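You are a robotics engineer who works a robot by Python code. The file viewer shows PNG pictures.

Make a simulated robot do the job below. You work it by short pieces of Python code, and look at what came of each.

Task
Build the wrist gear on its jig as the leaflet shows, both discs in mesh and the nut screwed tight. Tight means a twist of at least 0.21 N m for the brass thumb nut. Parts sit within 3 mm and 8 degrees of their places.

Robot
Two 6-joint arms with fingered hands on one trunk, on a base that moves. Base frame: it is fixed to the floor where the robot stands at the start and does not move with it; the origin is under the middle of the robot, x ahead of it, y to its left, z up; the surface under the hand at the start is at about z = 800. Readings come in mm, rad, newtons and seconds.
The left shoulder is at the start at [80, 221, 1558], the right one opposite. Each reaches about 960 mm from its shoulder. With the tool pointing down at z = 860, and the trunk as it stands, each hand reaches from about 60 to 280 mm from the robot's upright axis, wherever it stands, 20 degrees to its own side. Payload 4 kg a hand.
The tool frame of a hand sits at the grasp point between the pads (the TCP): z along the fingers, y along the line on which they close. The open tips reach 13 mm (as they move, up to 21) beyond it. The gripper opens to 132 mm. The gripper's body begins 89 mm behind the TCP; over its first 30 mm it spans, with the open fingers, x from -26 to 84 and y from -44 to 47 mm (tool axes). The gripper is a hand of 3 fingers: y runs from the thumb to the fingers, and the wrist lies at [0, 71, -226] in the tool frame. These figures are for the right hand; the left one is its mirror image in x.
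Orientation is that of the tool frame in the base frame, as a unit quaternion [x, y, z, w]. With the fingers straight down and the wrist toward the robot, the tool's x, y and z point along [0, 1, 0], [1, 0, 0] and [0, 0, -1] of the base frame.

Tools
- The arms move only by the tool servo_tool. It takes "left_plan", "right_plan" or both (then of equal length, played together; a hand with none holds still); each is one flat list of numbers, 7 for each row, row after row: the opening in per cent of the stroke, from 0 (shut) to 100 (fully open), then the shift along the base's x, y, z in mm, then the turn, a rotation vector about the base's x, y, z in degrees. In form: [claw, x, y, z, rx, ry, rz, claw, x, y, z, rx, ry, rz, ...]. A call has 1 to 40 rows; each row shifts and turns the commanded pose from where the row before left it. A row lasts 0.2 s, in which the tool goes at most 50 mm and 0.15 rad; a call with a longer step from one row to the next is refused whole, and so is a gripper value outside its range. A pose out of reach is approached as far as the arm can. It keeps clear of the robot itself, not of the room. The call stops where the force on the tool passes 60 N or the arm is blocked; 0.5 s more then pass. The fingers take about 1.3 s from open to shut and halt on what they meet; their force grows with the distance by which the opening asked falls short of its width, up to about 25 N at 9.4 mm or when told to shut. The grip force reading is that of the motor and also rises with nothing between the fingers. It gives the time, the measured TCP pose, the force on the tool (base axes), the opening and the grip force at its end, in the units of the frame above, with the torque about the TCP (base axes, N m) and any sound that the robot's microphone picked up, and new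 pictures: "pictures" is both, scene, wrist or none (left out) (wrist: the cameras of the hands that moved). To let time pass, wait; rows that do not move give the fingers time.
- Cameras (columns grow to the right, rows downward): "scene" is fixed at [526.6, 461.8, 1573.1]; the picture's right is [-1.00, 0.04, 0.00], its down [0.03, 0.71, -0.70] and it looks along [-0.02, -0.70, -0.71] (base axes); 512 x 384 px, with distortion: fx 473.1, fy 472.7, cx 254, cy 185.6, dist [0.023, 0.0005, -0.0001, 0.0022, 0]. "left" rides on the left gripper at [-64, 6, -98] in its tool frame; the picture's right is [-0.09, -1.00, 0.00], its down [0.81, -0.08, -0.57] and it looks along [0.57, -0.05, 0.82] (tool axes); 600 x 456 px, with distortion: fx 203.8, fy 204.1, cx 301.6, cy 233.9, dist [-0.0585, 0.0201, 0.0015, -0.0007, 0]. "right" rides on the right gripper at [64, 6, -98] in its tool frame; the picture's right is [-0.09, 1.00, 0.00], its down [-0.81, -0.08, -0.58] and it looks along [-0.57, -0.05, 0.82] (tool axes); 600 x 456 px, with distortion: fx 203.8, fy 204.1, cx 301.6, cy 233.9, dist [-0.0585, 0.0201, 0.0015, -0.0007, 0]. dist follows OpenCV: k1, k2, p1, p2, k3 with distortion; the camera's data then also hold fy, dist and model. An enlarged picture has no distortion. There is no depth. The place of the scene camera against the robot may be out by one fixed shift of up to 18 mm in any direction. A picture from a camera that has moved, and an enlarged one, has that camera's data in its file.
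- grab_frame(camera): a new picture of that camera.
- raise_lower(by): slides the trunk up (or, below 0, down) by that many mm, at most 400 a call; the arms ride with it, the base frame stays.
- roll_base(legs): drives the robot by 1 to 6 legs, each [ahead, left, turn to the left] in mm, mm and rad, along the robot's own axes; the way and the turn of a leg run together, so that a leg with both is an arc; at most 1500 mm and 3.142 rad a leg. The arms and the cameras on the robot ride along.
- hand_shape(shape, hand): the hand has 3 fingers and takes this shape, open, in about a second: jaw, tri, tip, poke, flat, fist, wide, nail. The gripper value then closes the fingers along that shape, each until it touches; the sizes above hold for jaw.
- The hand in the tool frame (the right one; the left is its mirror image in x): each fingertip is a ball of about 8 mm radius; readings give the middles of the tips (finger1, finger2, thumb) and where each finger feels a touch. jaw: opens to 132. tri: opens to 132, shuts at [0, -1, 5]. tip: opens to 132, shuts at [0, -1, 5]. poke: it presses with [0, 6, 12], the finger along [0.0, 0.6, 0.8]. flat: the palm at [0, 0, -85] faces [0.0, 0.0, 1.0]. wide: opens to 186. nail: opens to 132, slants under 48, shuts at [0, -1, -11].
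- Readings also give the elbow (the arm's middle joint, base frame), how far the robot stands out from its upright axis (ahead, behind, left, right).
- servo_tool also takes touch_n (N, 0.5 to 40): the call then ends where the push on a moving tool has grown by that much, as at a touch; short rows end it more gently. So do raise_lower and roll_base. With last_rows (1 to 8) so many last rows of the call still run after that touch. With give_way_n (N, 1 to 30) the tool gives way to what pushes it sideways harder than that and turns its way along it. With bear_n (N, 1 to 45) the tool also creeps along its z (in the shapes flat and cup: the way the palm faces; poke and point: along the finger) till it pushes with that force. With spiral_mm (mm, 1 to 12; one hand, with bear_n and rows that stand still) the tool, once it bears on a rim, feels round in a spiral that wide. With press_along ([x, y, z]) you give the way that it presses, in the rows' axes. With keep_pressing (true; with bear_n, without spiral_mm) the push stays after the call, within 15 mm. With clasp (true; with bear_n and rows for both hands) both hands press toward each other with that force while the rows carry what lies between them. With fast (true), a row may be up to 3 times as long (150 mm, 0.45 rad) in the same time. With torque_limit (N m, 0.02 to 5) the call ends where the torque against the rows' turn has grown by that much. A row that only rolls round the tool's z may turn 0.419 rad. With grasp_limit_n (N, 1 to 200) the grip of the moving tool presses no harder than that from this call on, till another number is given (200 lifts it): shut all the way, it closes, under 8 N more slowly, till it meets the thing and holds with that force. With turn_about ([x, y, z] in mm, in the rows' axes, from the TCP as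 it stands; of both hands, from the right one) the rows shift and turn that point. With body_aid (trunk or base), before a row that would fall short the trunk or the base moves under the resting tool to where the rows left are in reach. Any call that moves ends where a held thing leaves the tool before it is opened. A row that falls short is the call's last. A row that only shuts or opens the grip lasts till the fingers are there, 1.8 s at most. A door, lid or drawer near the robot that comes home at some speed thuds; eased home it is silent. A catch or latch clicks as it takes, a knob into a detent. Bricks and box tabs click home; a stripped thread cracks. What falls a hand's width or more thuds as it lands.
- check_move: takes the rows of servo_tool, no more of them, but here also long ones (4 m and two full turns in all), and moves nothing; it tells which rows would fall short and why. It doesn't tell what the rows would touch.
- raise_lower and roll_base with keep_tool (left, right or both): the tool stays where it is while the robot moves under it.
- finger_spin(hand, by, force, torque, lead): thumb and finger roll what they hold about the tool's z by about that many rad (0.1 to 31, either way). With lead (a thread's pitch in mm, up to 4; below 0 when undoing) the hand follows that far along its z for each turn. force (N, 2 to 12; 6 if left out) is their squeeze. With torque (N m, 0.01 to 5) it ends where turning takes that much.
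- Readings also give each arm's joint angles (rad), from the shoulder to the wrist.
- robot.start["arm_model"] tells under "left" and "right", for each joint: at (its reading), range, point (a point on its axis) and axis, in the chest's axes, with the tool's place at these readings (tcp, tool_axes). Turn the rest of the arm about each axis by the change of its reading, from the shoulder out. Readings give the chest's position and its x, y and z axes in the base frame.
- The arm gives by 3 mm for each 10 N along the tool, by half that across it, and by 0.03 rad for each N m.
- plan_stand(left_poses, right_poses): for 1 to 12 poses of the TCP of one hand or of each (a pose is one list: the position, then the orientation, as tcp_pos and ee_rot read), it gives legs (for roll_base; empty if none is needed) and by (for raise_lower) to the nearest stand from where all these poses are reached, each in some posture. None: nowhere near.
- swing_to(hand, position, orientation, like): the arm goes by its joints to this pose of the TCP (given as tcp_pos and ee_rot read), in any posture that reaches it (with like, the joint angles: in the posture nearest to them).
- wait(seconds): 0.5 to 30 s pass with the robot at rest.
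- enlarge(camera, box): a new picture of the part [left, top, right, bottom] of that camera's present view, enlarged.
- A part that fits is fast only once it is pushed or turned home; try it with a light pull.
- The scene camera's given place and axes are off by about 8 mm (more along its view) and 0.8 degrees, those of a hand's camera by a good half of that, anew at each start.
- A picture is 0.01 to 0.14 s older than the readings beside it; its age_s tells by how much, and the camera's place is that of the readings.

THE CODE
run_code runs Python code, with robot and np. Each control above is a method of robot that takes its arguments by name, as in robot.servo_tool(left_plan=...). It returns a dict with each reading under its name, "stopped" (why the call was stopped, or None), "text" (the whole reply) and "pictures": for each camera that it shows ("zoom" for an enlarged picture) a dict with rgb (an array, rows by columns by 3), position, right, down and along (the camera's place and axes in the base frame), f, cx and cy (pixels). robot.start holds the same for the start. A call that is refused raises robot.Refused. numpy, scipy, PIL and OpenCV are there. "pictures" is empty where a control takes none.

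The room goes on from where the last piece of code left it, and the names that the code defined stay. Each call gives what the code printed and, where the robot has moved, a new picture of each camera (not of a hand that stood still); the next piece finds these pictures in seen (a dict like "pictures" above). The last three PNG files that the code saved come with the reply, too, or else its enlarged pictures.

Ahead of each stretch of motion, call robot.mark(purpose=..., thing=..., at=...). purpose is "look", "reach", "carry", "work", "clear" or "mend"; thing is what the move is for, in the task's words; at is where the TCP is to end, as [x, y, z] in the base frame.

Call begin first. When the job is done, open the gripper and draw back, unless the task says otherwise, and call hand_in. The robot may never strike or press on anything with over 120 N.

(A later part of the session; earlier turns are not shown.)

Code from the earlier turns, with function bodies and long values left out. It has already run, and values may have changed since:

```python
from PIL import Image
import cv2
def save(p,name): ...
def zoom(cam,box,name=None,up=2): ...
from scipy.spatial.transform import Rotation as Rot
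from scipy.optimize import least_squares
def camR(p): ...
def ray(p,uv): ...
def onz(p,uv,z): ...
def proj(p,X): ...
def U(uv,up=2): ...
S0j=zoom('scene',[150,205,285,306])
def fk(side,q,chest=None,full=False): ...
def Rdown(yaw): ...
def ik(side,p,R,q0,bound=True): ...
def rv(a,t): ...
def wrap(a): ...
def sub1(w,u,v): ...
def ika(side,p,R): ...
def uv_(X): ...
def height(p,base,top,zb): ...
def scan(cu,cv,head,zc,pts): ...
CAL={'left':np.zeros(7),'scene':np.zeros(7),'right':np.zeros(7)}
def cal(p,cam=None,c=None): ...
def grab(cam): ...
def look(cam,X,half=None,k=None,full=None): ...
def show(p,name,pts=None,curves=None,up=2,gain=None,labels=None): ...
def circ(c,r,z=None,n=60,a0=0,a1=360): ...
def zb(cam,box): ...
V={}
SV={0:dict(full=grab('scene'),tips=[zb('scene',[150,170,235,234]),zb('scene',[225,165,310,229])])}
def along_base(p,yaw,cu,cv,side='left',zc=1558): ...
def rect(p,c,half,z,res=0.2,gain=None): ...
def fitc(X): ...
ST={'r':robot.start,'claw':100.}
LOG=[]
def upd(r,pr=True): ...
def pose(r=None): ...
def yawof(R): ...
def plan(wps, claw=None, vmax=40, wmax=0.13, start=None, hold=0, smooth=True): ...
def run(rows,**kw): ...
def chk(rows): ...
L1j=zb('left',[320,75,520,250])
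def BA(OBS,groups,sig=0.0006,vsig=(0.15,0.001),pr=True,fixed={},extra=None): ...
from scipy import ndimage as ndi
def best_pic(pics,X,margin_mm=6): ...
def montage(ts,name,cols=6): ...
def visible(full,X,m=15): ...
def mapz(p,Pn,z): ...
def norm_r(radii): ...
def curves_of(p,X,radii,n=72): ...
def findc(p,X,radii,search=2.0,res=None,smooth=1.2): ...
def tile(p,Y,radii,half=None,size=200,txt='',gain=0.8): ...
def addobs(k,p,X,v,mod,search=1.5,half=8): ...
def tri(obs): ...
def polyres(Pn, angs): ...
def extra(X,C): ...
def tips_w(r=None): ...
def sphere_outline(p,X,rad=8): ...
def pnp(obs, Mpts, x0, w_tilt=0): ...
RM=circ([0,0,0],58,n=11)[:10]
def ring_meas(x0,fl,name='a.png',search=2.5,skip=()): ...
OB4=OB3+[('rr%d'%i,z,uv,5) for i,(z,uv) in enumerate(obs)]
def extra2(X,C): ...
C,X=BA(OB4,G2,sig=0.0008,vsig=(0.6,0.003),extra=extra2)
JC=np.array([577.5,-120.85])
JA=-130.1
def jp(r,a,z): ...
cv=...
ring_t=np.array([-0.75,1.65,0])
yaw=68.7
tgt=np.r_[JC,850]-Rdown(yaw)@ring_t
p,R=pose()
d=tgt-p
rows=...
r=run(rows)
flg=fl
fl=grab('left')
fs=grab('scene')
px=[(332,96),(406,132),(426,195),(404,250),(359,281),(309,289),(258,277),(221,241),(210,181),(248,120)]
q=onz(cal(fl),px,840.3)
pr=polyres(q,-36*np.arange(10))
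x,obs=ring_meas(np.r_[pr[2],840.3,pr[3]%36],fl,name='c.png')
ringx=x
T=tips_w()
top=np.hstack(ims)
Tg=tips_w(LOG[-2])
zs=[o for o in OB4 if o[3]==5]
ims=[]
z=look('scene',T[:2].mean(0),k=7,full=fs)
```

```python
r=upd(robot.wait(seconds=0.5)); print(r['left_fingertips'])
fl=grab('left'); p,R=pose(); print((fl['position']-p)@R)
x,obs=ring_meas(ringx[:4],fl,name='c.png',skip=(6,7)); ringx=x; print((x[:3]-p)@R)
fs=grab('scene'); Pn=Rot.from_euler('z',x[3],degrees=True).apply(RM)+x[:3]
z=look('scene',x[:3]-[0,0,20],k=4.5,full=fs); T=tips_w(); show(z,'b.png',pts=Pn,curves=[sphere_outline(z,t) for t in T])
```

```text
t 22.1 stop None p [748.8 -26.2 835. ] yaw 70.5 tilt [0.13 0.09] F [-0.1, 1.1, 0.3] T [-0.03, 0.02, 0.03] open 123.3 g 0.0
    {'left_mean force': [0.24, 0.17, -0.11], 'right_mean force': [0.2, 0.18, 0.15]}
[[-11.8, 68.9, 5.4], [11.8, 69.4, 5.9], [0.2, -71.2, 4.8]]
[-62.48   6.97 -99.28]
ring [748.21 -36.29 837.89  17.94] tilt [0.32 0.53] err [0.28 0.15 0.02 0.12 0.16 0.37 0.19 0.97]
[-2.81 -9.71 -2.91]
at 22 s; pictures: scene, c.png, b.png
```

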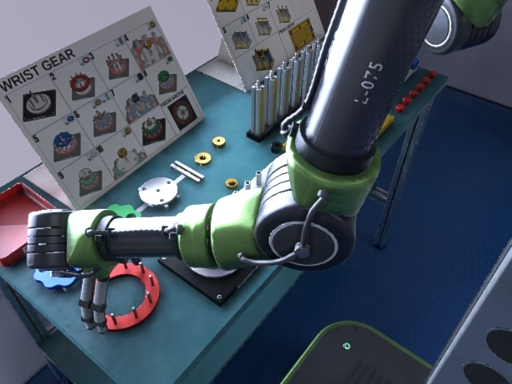

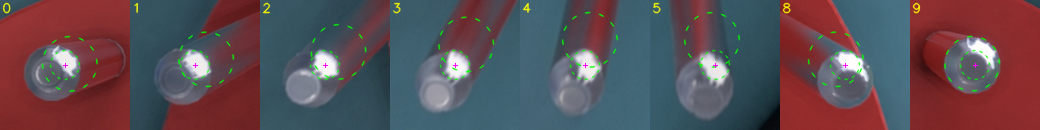

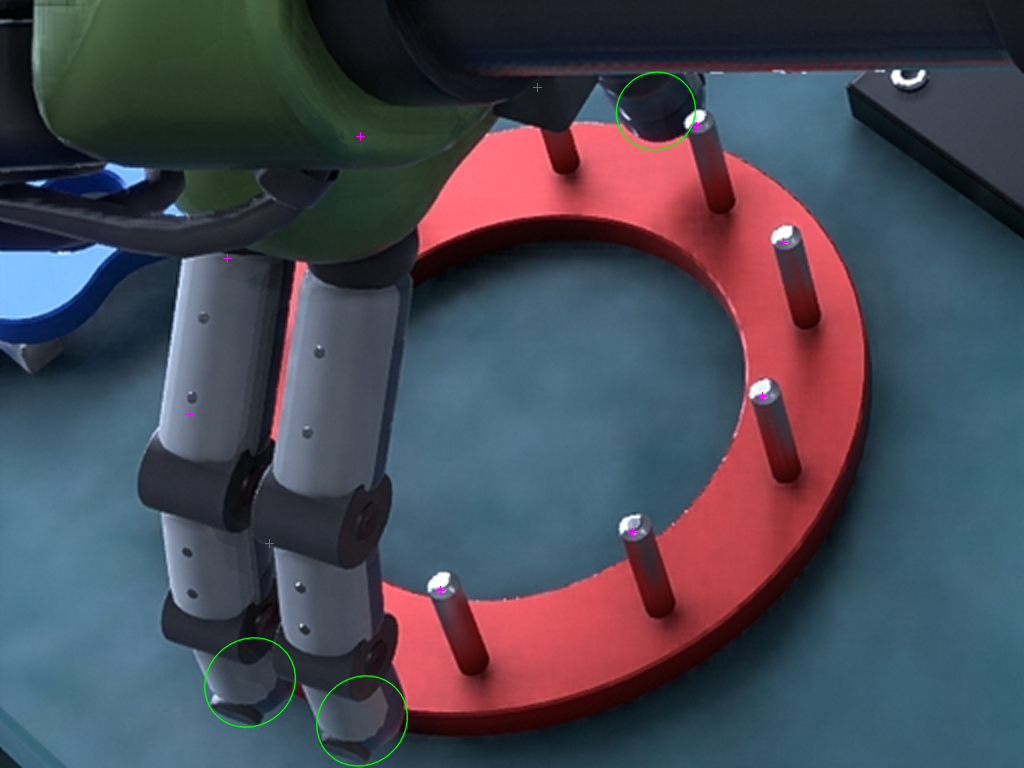

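```python
def edgefit(pics,model,x0,free,searches=(2.5,1.2,0.6),prior=None,clip=215,pr=False,pol=None):
    # model(x,pic)-> list of Nx3 curves. searches in mm.
    x=np.array(x0,float); free=list(free); pcs=[cal(p) for p in pics]
    ims=[ndi.gaussian_filter(np.sqrt(np.minimum(p['rgb'],clip).astype(np.float32)+4),(1,1,0)) for p in pics]
    for s in searches:
        tg=[]
        for p,pc,im in zip(pics,pcs,ims):
            H,W=im.shape[:2]; A=[];Nn=[];Wt=[]
            for ci,c in enumerate(model(x,p)):
                q=proj(pc,c); t=np.gradient(q,axis=0); t/=np.linalg.norm(t,axis=1)[:,None]+1e-9; n=np.c_[t[:,1],-t[:,0]]
                sc=pc['f']/max(((c-pc['position'])@pc['along']).mean(),1); L=max(s*sc,2.5); d=np.linspace(-L-1,L+1,int(2*(L+1)/0.5)+1)
                prof=0
                for o in (-1.5,0,1.5):
                    S_=q[:,None,:]+n[:,None,:]*d[None,:,None]+o*t[:,None,:]
                    prof=prof+np.stack([ndi.map_coordinates(im[...,k],[S_[...,1],S_[...,0]],order=1,mode='nearest') for k in range(3)],-1)/3
                gv=np.gradient(prof,d,axis=1); g=np.linalg.norm(gv,axis=2)
                if pol is not None and pol[ci] is not None: g=np.maximum(gv@np.array(pol[ci],float),0)
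                gw=g*np.exp(-0.5*(d/L)**2); j=np.clip(gw.argmax(1),1,len(d)-2); ar=np.arange(len(q))
                a,b,cc=g[ar,j-1],g[ar,j],g[ar,j+1]; off=np.clip(0.5*(a-cc)/np.minimum(a-2*b+cc,-1e-9),-1,1)
                dd=d[j]+off*(d[1]-d[0]); ok=(q.min(1)>L+2)&(q[:,0]<W-L-2)&(q[:,1]<H-L-2)&(b>=a)&(b>=cc)
                A.append(q+n*dd[:,None]);Nn.append(n/sc);Wt.append(ok*np.minimum(b/0.25,1))
            tg.append((np.vstack(A),np.vstack(Nn),np.concatenate(Wt)))
        def raw(y):
            xx=x.copy();xx[free]=y
            return np.concatenate([((proj(pc,np.vstack(model(xx,p)))-a)*n).sum(1) for p,pc,(a,n,w) in zip(pics,pcs,tg)]),xx
        w=np.concatenate([t[2] for t in tg])
        for it in range(4):
            e,_=raw(x[free]); ww=w/(1+(e/(s*(0.6 if it==0 else 0.25)))**2)
            def f(y):
                e,xx=raw(y); e=e*np.sqrt(ww)/0.3
                return e if prior is None else np.r_[e,prior(xx)]
            x[free]=least_squares(f,x[free],max_nfev=5).x
    e,_=raw(x[free]); q=(np.abs(e)<0.25)&(w>0.3)
    info=(round(float(q.mean()),2),round(float(np.sqrt((e[q]**2).mean())),3) if q.any() else None)
    return x,info
def azto(p,X): Cc=cal(p)['position']; return np.degrees(np.arctan2(Cc[1]-X[1],Cc[0]-X[0]))
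def place(x,curves):  # x: cx,cy,z,yaw,tx,ty(deg)
    R=(Rot.from_rotvec([x[4],x[5],0],degrees=True)*Rot.from_euler('z',x[3],degrees=True)).as_matrix()
    return [c@R.T+x[:3] for c in curves]
O3=np.zeros(3)
def ring_model(x,p):
    cs=[circ(O3,69,-30.8,n=120),circ(O3,44.3,-30.8,n=80)]
    for c in RM: cs+=[circ(c,3,-2.2,n=16)]
    return place(x,cs)
zL=zb('left',[185,55,455,310])
x,info=edgefit([zL],ring_model,[749,-35,840,17.9,0,0],range(6),searches=(4,2,1,0.5)); print(x,info,(x[:3]-p)@R)
show(zL,'a.png',curves=ring_model(x,zL))
for v in V.values():
    pp,RR=pose(v['st']); f=v['full']; print((f['position']-pp)@RR, RR.T@f['along']*100, RR.T@f['right']*100)
```

```text
[747.28 -35.39 840.89  17.83  -0.02  -0.15] (0.57, 0.108) [-1.64 -9.16 -5.9 ]
[-62.76   6.36 -98.9 ] [57.23 -5.34 81.83] [ -9.19 -99.58  -0.08]
[-64.67   5.76 -96.84] [57.38 -5.27 81.73] [ -9.28 -99.57   0.09]
[-62.76   6.93 -98.2 ] [57.29 -5.38 81.78] [ -9.23 -99.58  -0.07]
[-62.27   6.1  -99.01] [57.11 -5.41 81.91] [ -9.28 -99.57  -0.1 ]
[-63.09   6.12 -98.78] [57.27 -5.24 81.81] [ -9.21 -99.58   0.06]
at 22 s; pictures: a.png
```

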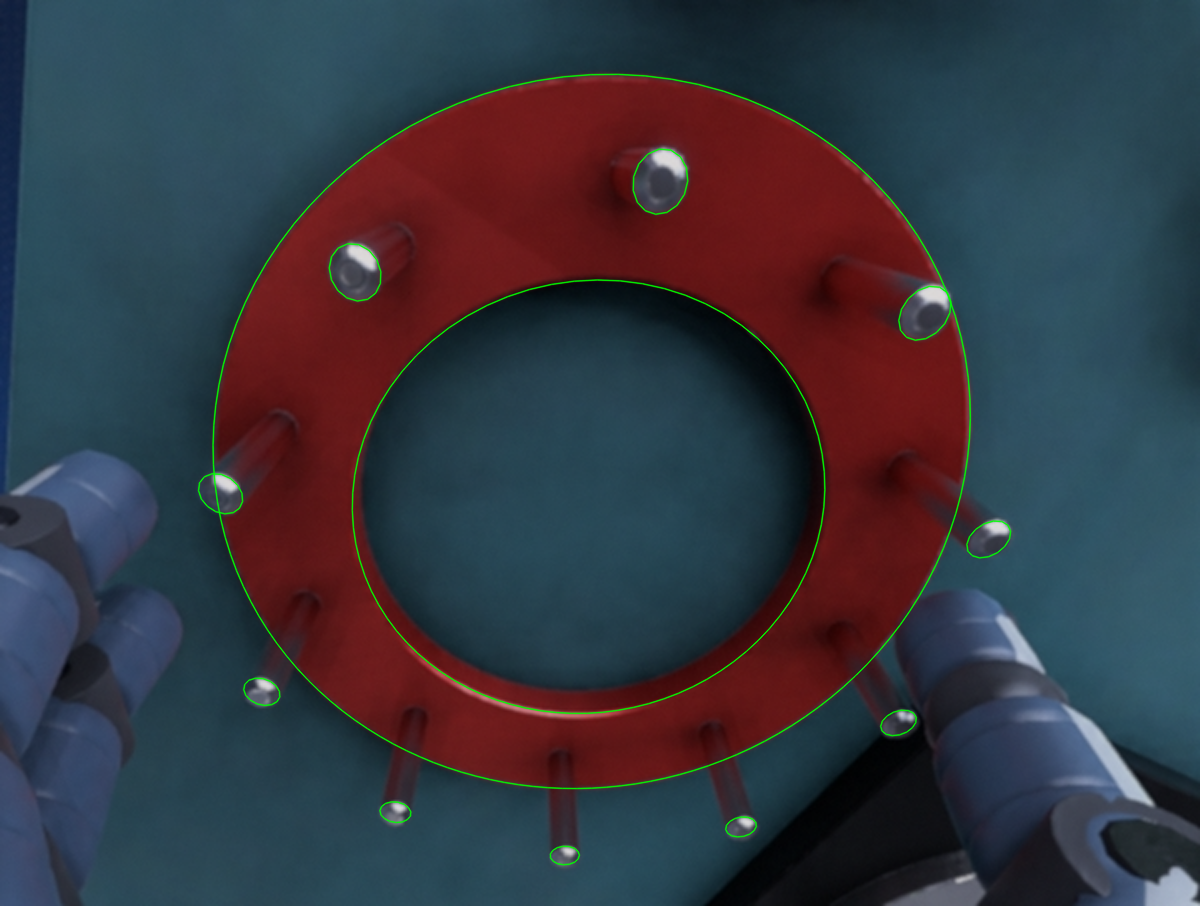

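```python
MNT=np.array([-63.0,6.35,-98.5]); 
MR=np.mean([pose(v['st'])[1].T@camR(v['full']) for v in V.values()],0); u_,_,vt=np.linalg.svd(MR); MR=u_@vt
robot.mark(purpose='mend',thing='red ring',at=[747.3,-35.4,807])
p,R=pose()
rows=plan([((747.9,-32,832),71.4,79,6),((747.3,-35.4,826),71.9,79,6),((747.3,-35.4,811),71.9,79,5)],smooth=False)
rows=np.vstack([rows,[[79,0,0,-1,0,0,0]]*12])
r=run(rows,touch_n=3); print(r['left_fingertips'])
```

```text
t 25.3 stop stopped in row 13 (left hand): the force on the tool changed by as much as was asked; the commanded pose now lies on the row's line, as far along as the tool got p [747.3 -34.9 807.6] yaw 71.8 tilt [0.13 0.1 ] F [1.0, 0.0, 2.7] T [0.0, -0.01, 0.0] open 145.5 g 0.2
    {'left_touch': [[-11.7, 81.9, 8.1], [12.0, 81.3, 8.2], [0.4, -82.3, 7.7]], "left joints allow a turn about the tool's z of": [4.712, -1.396], 'stopped in row 13 (left hand)': "the force on the tool changed by as much as was asked; the commanded pose now lies on the row's line, as far along as the tool got"}
[[-12.0, 82.6, 0.8], [11.7, 81.3, 1.8], [0.5, -83.3, -0.8]]
at 25 s; pictures: scene, left
```

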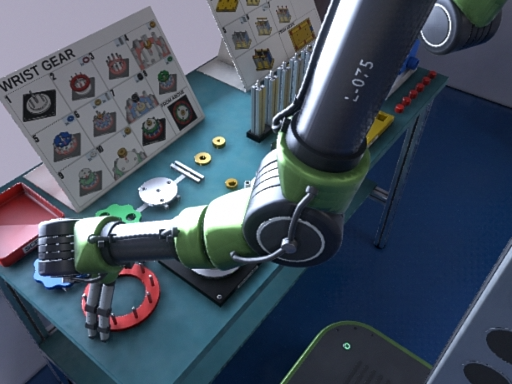

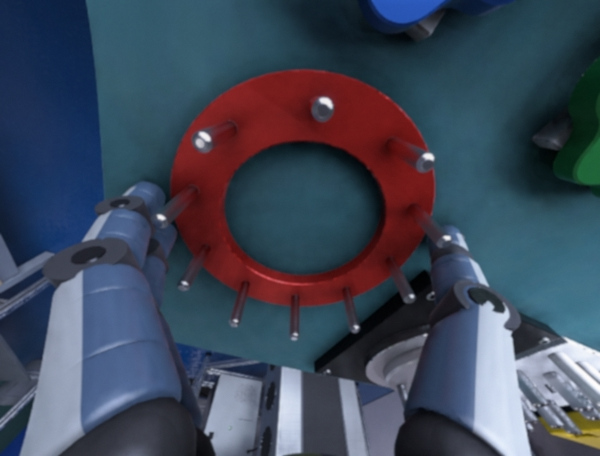

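```python
robot.mark(purpose='mend',thing='red ring',at=[747.3,-35,809])
r=run([[74,0,0,0,0,0,0],[60,0,0,0,0,0,0],[60,0,0,0,0,0,0],[60,0,0,0,0,0,0]],grasp_limit_n=11,bear_n=4); print(r['left_fingertips'])
r=run([[60,0,0,0,0,0,0]]*3,bear_n=16); print(r['left_fingertips'])
```

```text
t 26.6 stop None p [748.8 -36.6 810.9] yaw 71.8 tilt [0.13 0.1 ] F [-1.0, -1.5, 4.4] T [0.1, -0.03, -0.01] open 130.9 g 11.7
    {'left_mean force': [-0.8, -1.06, 7.03], 'left_touch': [[-11.5, 70.9, 4.7], [11.4, 70.4, 4.2], [-0.8, -67.9, 2.9]], 'right_mean force': [-0.05, -0.18, -0.03], "left joints allow a turn about the tool's z of": [4.712, -1.396]}
[[-11.6, 75.9, 4.3], [12.9, 75.9, 3.7], [0.2, -73.6, 3.0]]
t 27.6 stop None p [748.1 -36.3 810.8] yaw 71.7 tilt [ 0.34 -0.05] F [-1.1, -0.2, 16.4] T [0.08, -0.06, -0.01] open 130.1 g 10.4
    {'left_mean force': [-1.21, -0.67, 11.26], 'left_touch': [[-10.7, 71.7, 3.5], [11.0, 71.8, 4.8], [-0.8, -68.8, 3.2]], 'right_mean force': [0.07, -0.3, -0.16], "left joints allow a turn about the tool's z of": [4.712, -1.396]}
[[-11.6, 75.9, 4.3], [12.9, 75.9, 3.7], [-0.2, -75.1, 3.8]]
at 28 s; pictures: scene, left
```

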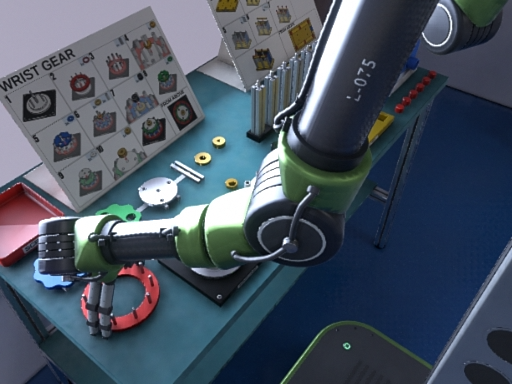

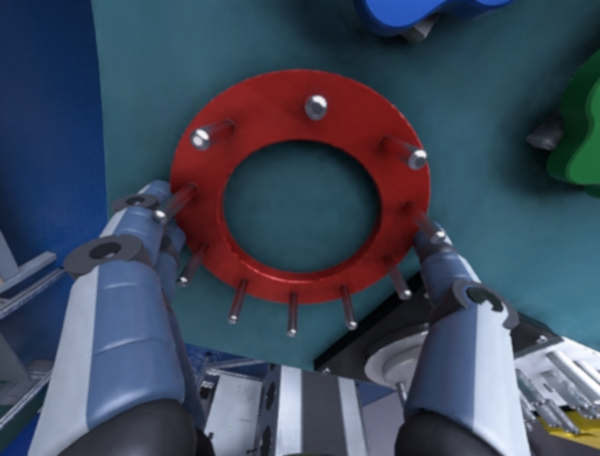

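```python
def ring_in_hand(name=None):
    z=zb('left',[160,55,450,345]); Rt=camR(z)@MR.T; pt=z['position']-Rt@MNT
    x0=np.r_[pt+Rt@ST.get('ring_t',np.array([-0.7,1.4,-29])),yawof(Rt)-54,0,0]
    x,info=edgefit([z],ring_model,x0,range(6),searches=(3,1.5,0.8,0.5)); t=(x[:3]-pt)@Rt; ST['ring_t']=t
    print('ring',x,info,'in tool',t,'dyaw',x[3]-yawof(Rt))
    if name: show(z,name,curves=ring_model(x,z),gain=0.7)
    return x,t
ring_in_hand()
robot.mark(purpose='carry',thing='red ring',at=[748,-36,822])
r=run([[60,0,0,2,0,0,0],[60,0,0,3,0,0,0],[60,0,0,3,0,0,0],[60,0,0,4,0,0,0],[60,0,0,4,0,0,0]]); print(r['left_fingertips'])
ring_in_hand('a.png')
```

```text
ring [748.78 -35.38 840.62  17.88   0.05  -0.25] (0.52, 0.125) in tool [ -0.82   1.13 -30.59] dyaw -53.9074975524962
t 29.2 stop None p [747.8 -35.9 817.6] yaw 71.8 tilt [0.13 0.1 ] F [-0.8, 3.1, 3.4] T [-0.26, 0.0, 0.0] open 129.7 g 11.1
    {'left_touch': [[-11.9, 69.1, 4.2], [9.8, 69.1, 3.9], [0.2, -67.3, 9.3]], "left joints allow a turn about the tool's z of": [4.712, -1.396]}
[[-11.6, 75.9, 4.3], [12.9, 74.9, 5.0], [0.6, -72.1, 3.8]]
ring [749.28 -36.63 847.21  18.25   0.86   0.71] (0.51, 0.111) in tool [ -1.79   0.35 -28.23] dyaw -53.58948991492875
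at 29 s; pictures: scene, left, a.png
```

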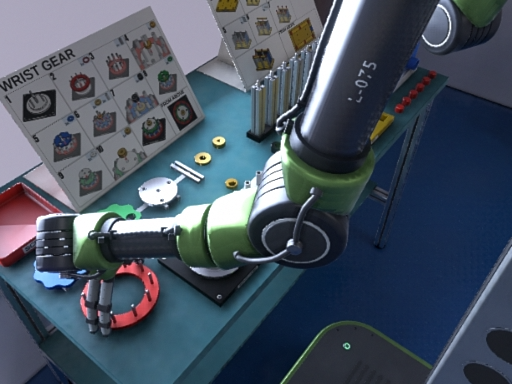

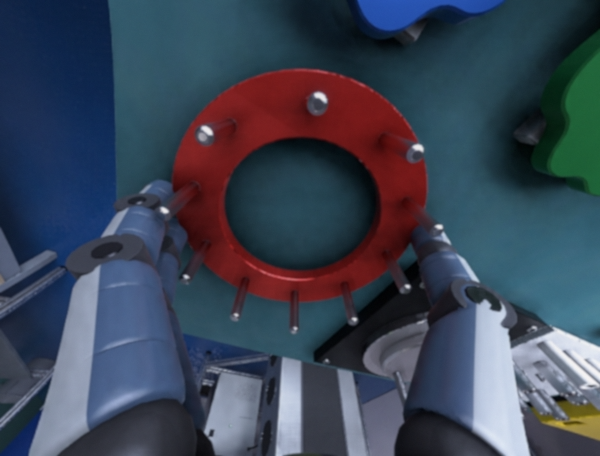

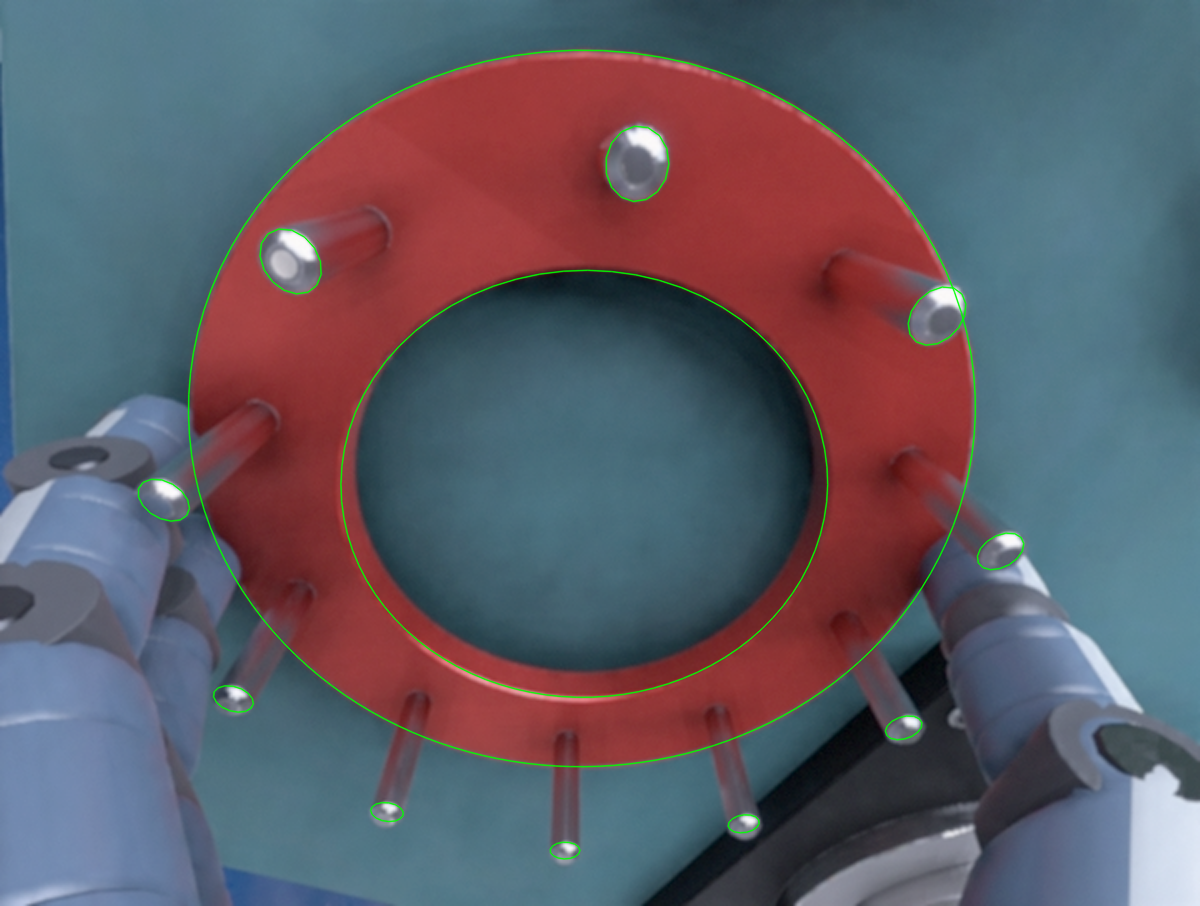

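```python
r=upd(robot.wait(seconds=0.5)); print(r['left_fingertips'])
x,t=ring_in_hand()
fs=grab('scene'); z=look('scene',x[:3]-[0,0,25],k=4.5,full=fs); T=tips_w(); show(z,'b.png',curves=ring_model(x,z)[:2])
z=look('left',T[2],k=5); show(z,'a.png',curves=[sphere_outline(z,t) for t in T],gain=0.7)
```

```text
t 29.7 stop None p [749.4 -34.7 820.5] yaw 71.9 tilt [ 0.21 -0.15] F [0.3, 1.1, 7.1] T [0.02, -0.01, 0.03] open 122.9 g 10.9
    {'left_mean force': [-0.28, 0.01, 7.09], 'left_touch': [[-11.5, 68.2, 13.4], [11.7, 63.2, 12.3], [-0.4, -61.4, 14.4]], 'right_mean force': [-0.2, 0.1, 0.1]}
[[-12.6, 68.3, 6.9], [12.4, 65.4, 7.3], [-0.4, -60.6, 7.6]]
ring [751.39 -36.18 850.84  17.95   0.17   0.09] (0.11, 0.124) in tool [ -1.76   0.51 -27.94] dyaw -54.0355152249081
at 30 s; pictures: scene, left, b.png, a.png
```

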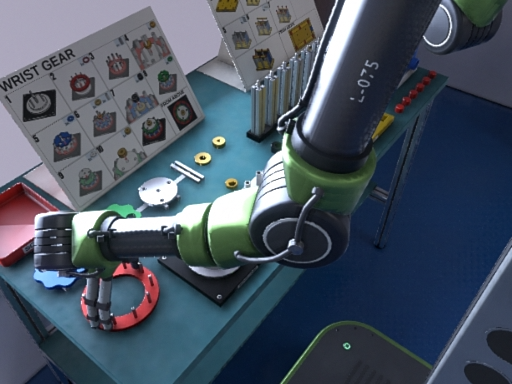

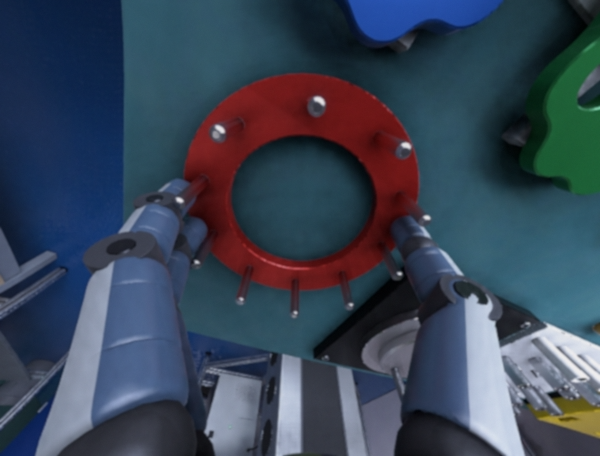

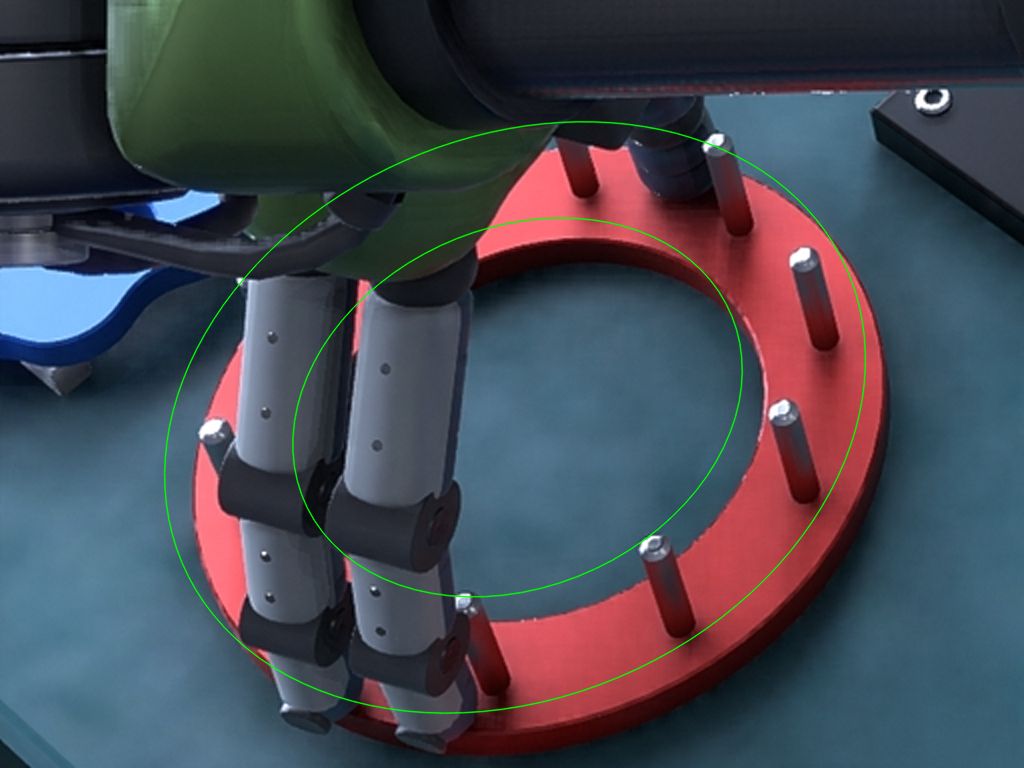

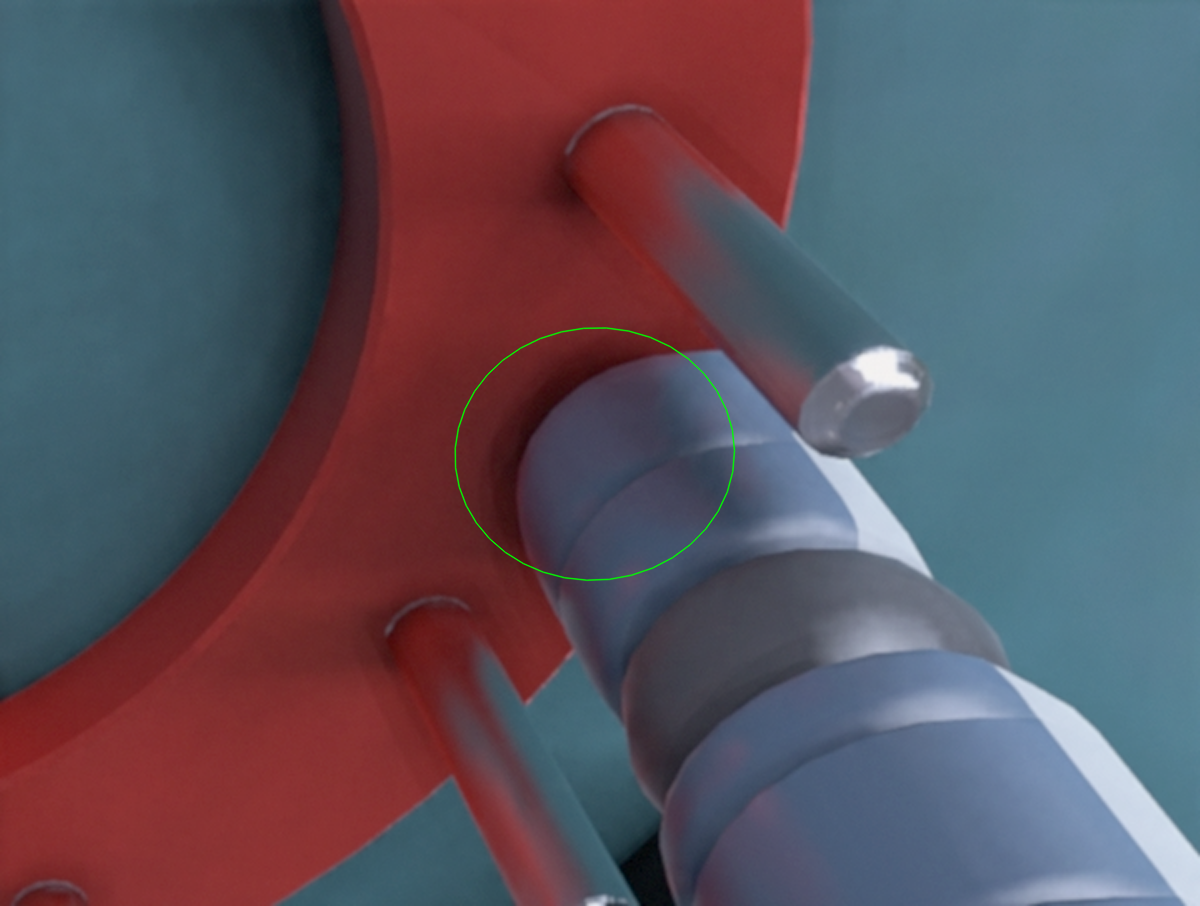

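```python
def toolpose_of(p):
    Rt=camR(p)@MR.T; return p['position']-Rt@MNT,Rt
def sideview(p,x,yr,zr,res=0.25,gain=0.7):
    pt,Rt=toolpose_of(p); ys=np.arange(yr[0],yr[1],res); zs=np.arange(zr[0],zr[1],res)
    X=np.stack([np.full((len(zs),len(ys)),x),ys[None,:]+0*zs[:,None],zs[:,None]+0*ys[None,:]],-1)
    uv=proj(cal(p),X.reshape(-1,3)@Rt.T+pt).reshape(len(zs),len(ys),2).astype(np.float32)
    im=cv2.remap(p['rgb'],uv[...,0],uv[...,1],cv2.INTER_CUBIC); im=(255*(im/255.)**gain).astype(np.uint8)
    for y in range(int(np.ceil(yr[0]/10))*10,int(yr[1]),10):
        for z in range(int(np.ceil(zr[0]/10))*10,int(zr[1]),10):
            cv2.circle(im,(int((y-yr[0])/res),int((z-zr[0])/res)),1,(255,255,0) if z else (255,0,0),-1)
    return im
fl=grab('left'); rowsI=[]
for pp in (V[0]['full'],flg):
    rowsI.append(np.hstack([sideview(pp,0,(-110,-30),(-90,20)),sideview(pp,-12,(30,110),(-90,20))]))
Image.fromarray(np.hstack(rowsI)).save('a.png')
# scene camera side view at the start
z=SV[0]['tips']; p0,R0=pose(robot.start); ims=[]
for zz,x,yr in ((z[1],0,(-110,-30)),(z[0],12,(30,110))):
    ys=np.arange(*yr,0.2); zs=np.arange(-70,25,0.2)
    X=np.stack([np.full((len(zs),len(ys)),x),ys[None,:]+0*zs[:,None],zs[:,None]+0*ys[None,:]],-1)
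    uv=proj(cal(zz),X.reshape(-1,3)@R0.T+p0).reshape(len(zs),len(ys),2).astype(np.float32)
    im=cv2.remap(zz['rgb'],uv[...,0],uv[...,1],cv2.INTER_CUBIC); im=(255*(im/255.)**0.6).astype(np.uint8)
    for y in range(yr[0],yr[1],10):
        for q in range(-70,25,10): cv2.circle(im,(int((y-yr[0])/0.2),int((q+70)/0.2)),1,(255,255,0) if q else (255,0,0),-1)
    ims.append(im)
Image.fromarray(np.hstack(ims)).save('b.png')
```

```text
at 30 s; pictures: a.png, b.png
```

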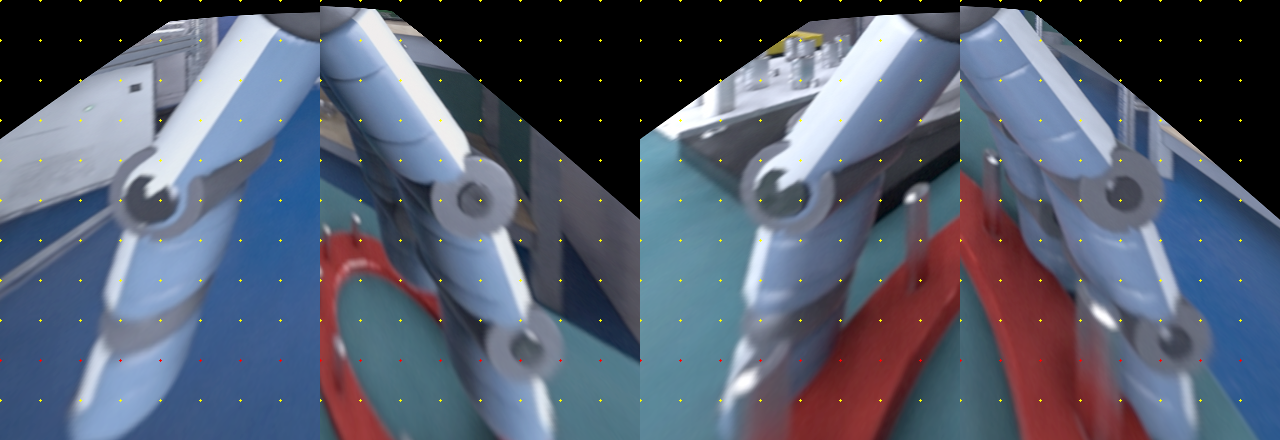

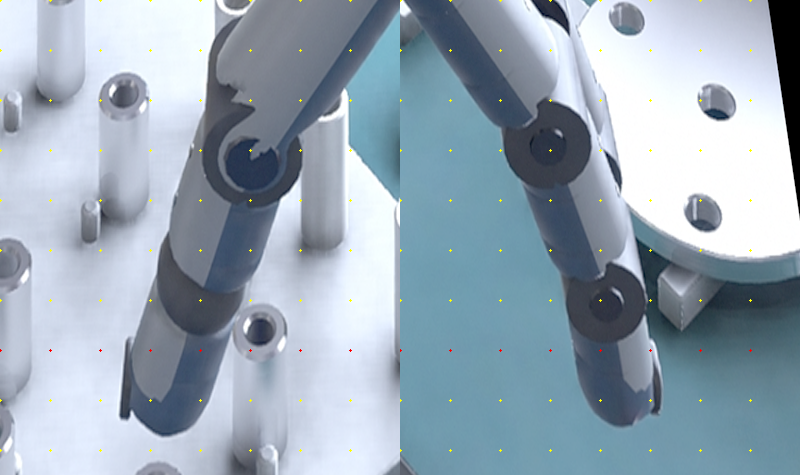

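```python
def fixpic(p,r=None):
    # average the picture's own place with the one from the readings
    pp,RR=pose(r); q=dict(p); Rc=Rot.from_matrix(np.stack([camR(p),RR@MR])).mean().as_matrix()
    q['position']=(p['position']+pp+RR@MNT)/2; q['right'],q['down'],q['along']=Rc.T; return q
z=fixpic(zb('left',[160,55,450,345]))
x,info=edgefit([z],ring_model,[748.5,-35.5,840.6,17.9,0,0],range(6),searches=(4,2,1,0.5)); print(x,info)
yaw=x[3]+36+5; tgt=np.r_[x[:2],829]-Rdown(yaw)@np.array([-6,-1.3,0]); print(yaw,tgt)
pt,Rt=toolpose_of(z)
robot.mark(purpose='mend',thing='red ring',at=[float(v) for v in tgt])
rows=np.vstack([[[66,0,0,4,0,0,0],[78,0,0,2,0,0,0],[78,0,0,1,0,0,0]]])
ST['claw']=78.
rows=np.vstack([rows,plan([(tgt,yaw)],start=(pt+[0,0,5],Rt),wmax=0.09,hold=2)])
r=run(rows); print(r['left_fingertips'])
z=fixpic(zb('left',[160,55,450,345])); pt,Rt=toolpose_of(z)
x,info=edgefit([z],ring_model,x,range(6),searches=(3,1.5,0.8,0.5)); print(x,info)
Pn=place(x,[RM])[0]; print((Pn[[1,6,2]]-pt)@Rt)
show(z,'a.png',curves=ring_model(x,z),gain=0.7)
```

```text
[750.09 -35.55 839.44  18.16   0.05  -0.2 ] (0.51, 0.123)
59.15958180924222 [745.6  -31.36 829.  ]
t 31.6 stop None p [742.  -32.  828.6] yaw 59.3 tilt [-0.55  0.15] F [0.0, 0.2, -0.1] T [0.0, 0.0, 0.02] open 146.3 g 0.1
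    {'left_mean force': [-0.12, 0.11, -0.05], 'right_mean force': [-0.51, -0.08, 0.23], "left joints allow a turn about the tool's z of": [4.538, -1.571]}
[[-12.0, 81.2, 1.1], [12.0, 80.5, 0.5], [-0.9, -81.7, -0.6]]
[748.84 -36.53 840.72  17.92   0.07  -0.05] (0.49, 0.114)
[[-12.8   56.84 -12.11]
 [ -1.96 -58.65 -11.57]
 [ 22.17  49.   -11.74]]
at 32 s; pictures: scene, left, a.png
```

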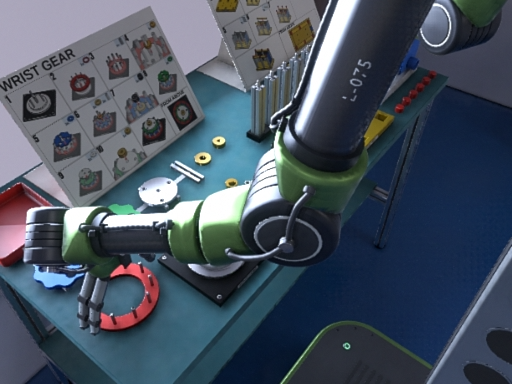

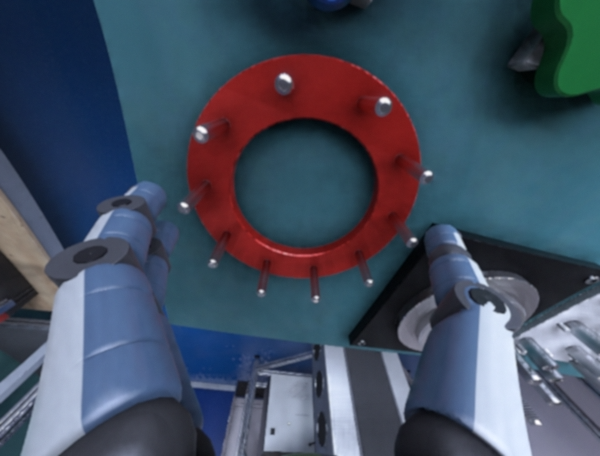

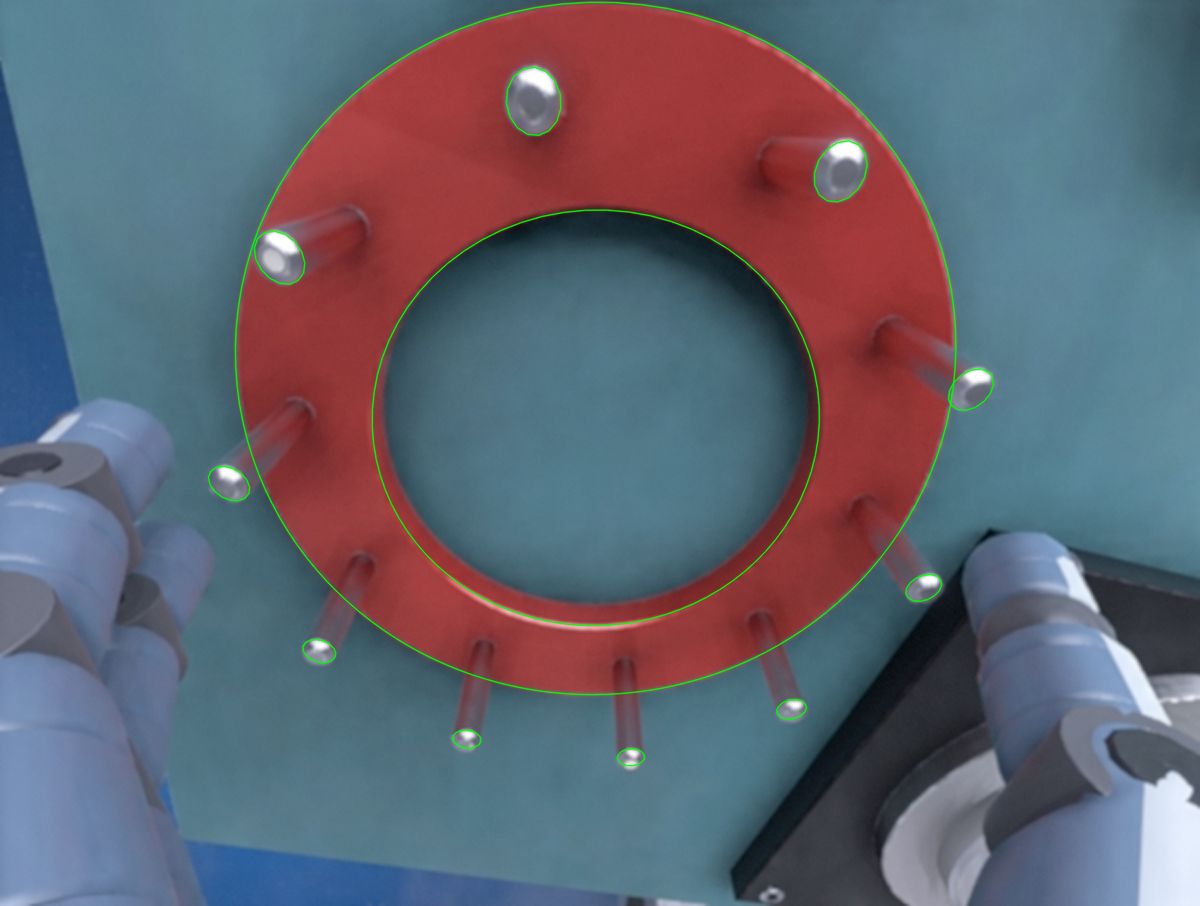

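```python
d=Rt@np.array([-0.9,0,1.0])
r=run([[73,*d,0,0,0],[68,0,0,0,0,0,0],[58,0,0,0,0,0,0],[58,0,0,0,0,0,0],[58,0,0,0,0,0,0]],grasp_limit_n=15); print(r['left_fingertips'])
def ring_in_hand(name=None,dy=-5):
    z=fixpic(zb('left',[160,45,460,345])); pt,Rt=toolpose_of(z)
    x0=np.r_[pt+Rt@ST['ring_t'],yawof(Rt)+dy,0,0]
    x,info=edgefit([z],ring_model,x0,range(6),searches=(4,3,1.5,0.8,0.5)); t=(x[:3]-pt)@Rt; ST['ring_t']=t
    print('ring',x,info,'in tool',t,'dyaw',x[3]-yawof(Rt))
    if name: show(z,name,curves=ring_model(x,z),gain=0.7)
    return x,t
ST['ring_t']=np.array([-6.5,0,-12.5]); x,t=ring_in_hand('a.png')
```

```text
t 33.9 stop None p [744.1 -32.7 828.5] yaw 59.3 tilt [-0.58  0.04] F [-0.3, -1.5, 2.1] T [-0.06, 0.08, -0.01] open 124.0 g 13.2
    {'left_mean force': [-0.99, -0.88, 1.06], 'left_touch': [[-11.9, 64.2, -8.9], None, [-1.3, -57.0, -10.2]], 'right_mean force': [0.24, -0.06, 0.26], "left joints allow a turn about the tool's z of": [4.538, -1.571]}
[[-12.1, 71.1, 6.6], [12.1, 60.7, 8.1], [-0.2, -66.7, 5.8]]
ring [750.84 -33.51 840.72  53.85  -0.05  -0.1 ] (0.47, 0.127) in tool [ -6.02   2.22 -12.83] dyaw -5.382583387320551
at 34 s; pictures: scene, left, a.png
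```

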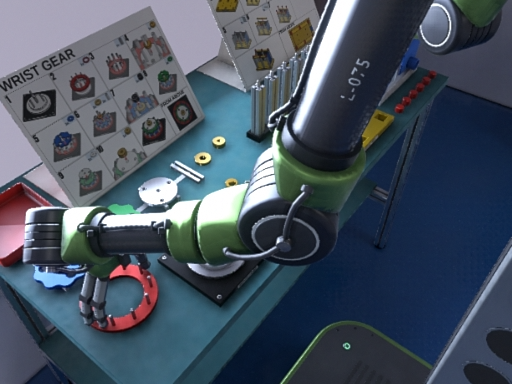

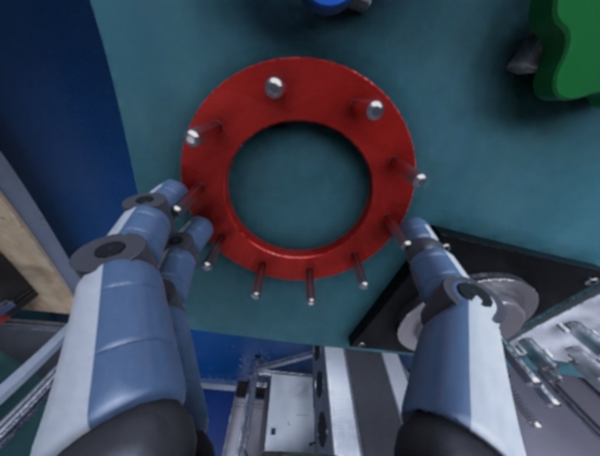

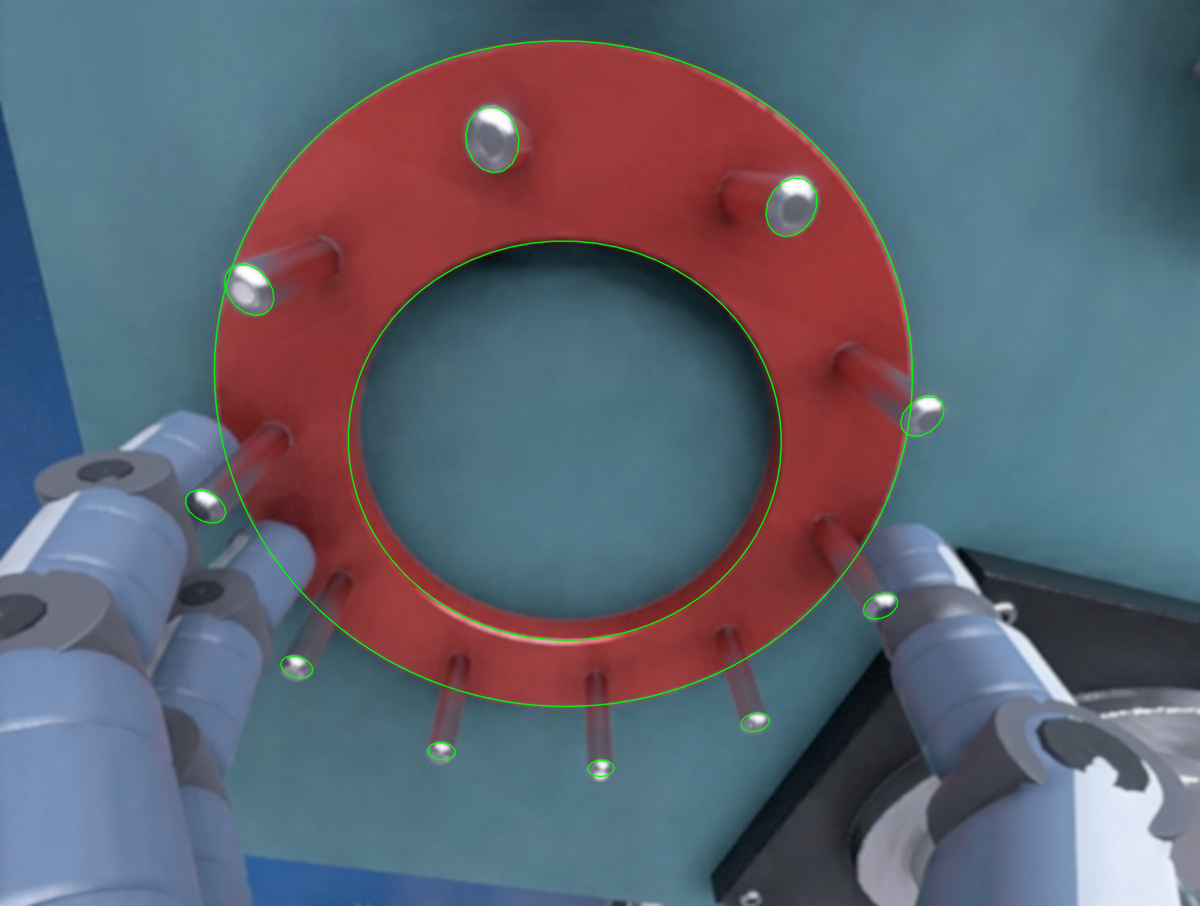

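```python
robot.mark(purpose='carry',thing='red ring',at=[744,-33,844])
r=run([[58,0,0,3,0,0,0],[58,0,0,6,0,0,0],[58,0,0,6,0,0,0]]+[[58,0,0,0,0,0,0]]*3); print(r['left_fingertips'])
x,t=ring_in_hand('a.png')
```

```text
t 35.4 stop None p [743.4 -31.6 843.9] yaw 59.3 tilt [-0.44  0.12] F [0.2, 0.3, -2.0] T [0.0, -0.01, 0.02] open 118.9 g 15.1
    {'left_mean force': [-0.35, -0.03, -2.24], 'left_touch': [[-11.7, 66.0, -7.3], None, [-1.0, -55.5, -9.2]], 'right_mean force': [0.05, 0.18, -0.19], "left joints allow a turn about the tool's z of": [4.538, -1.571]}
[[-12.1, 71.8, 4.8], [12.4, 53.6, 8.5], [0.3, -62.8, 6.4]]
ring [751.73 -32.22 856.97  53.75   0.54  -0.56] (0.49, 0.128) in tool [ -6.33   3.97 -13.22] dyaw -5.530944319692772
at 35 s; pictures: scene, left, a.png
```

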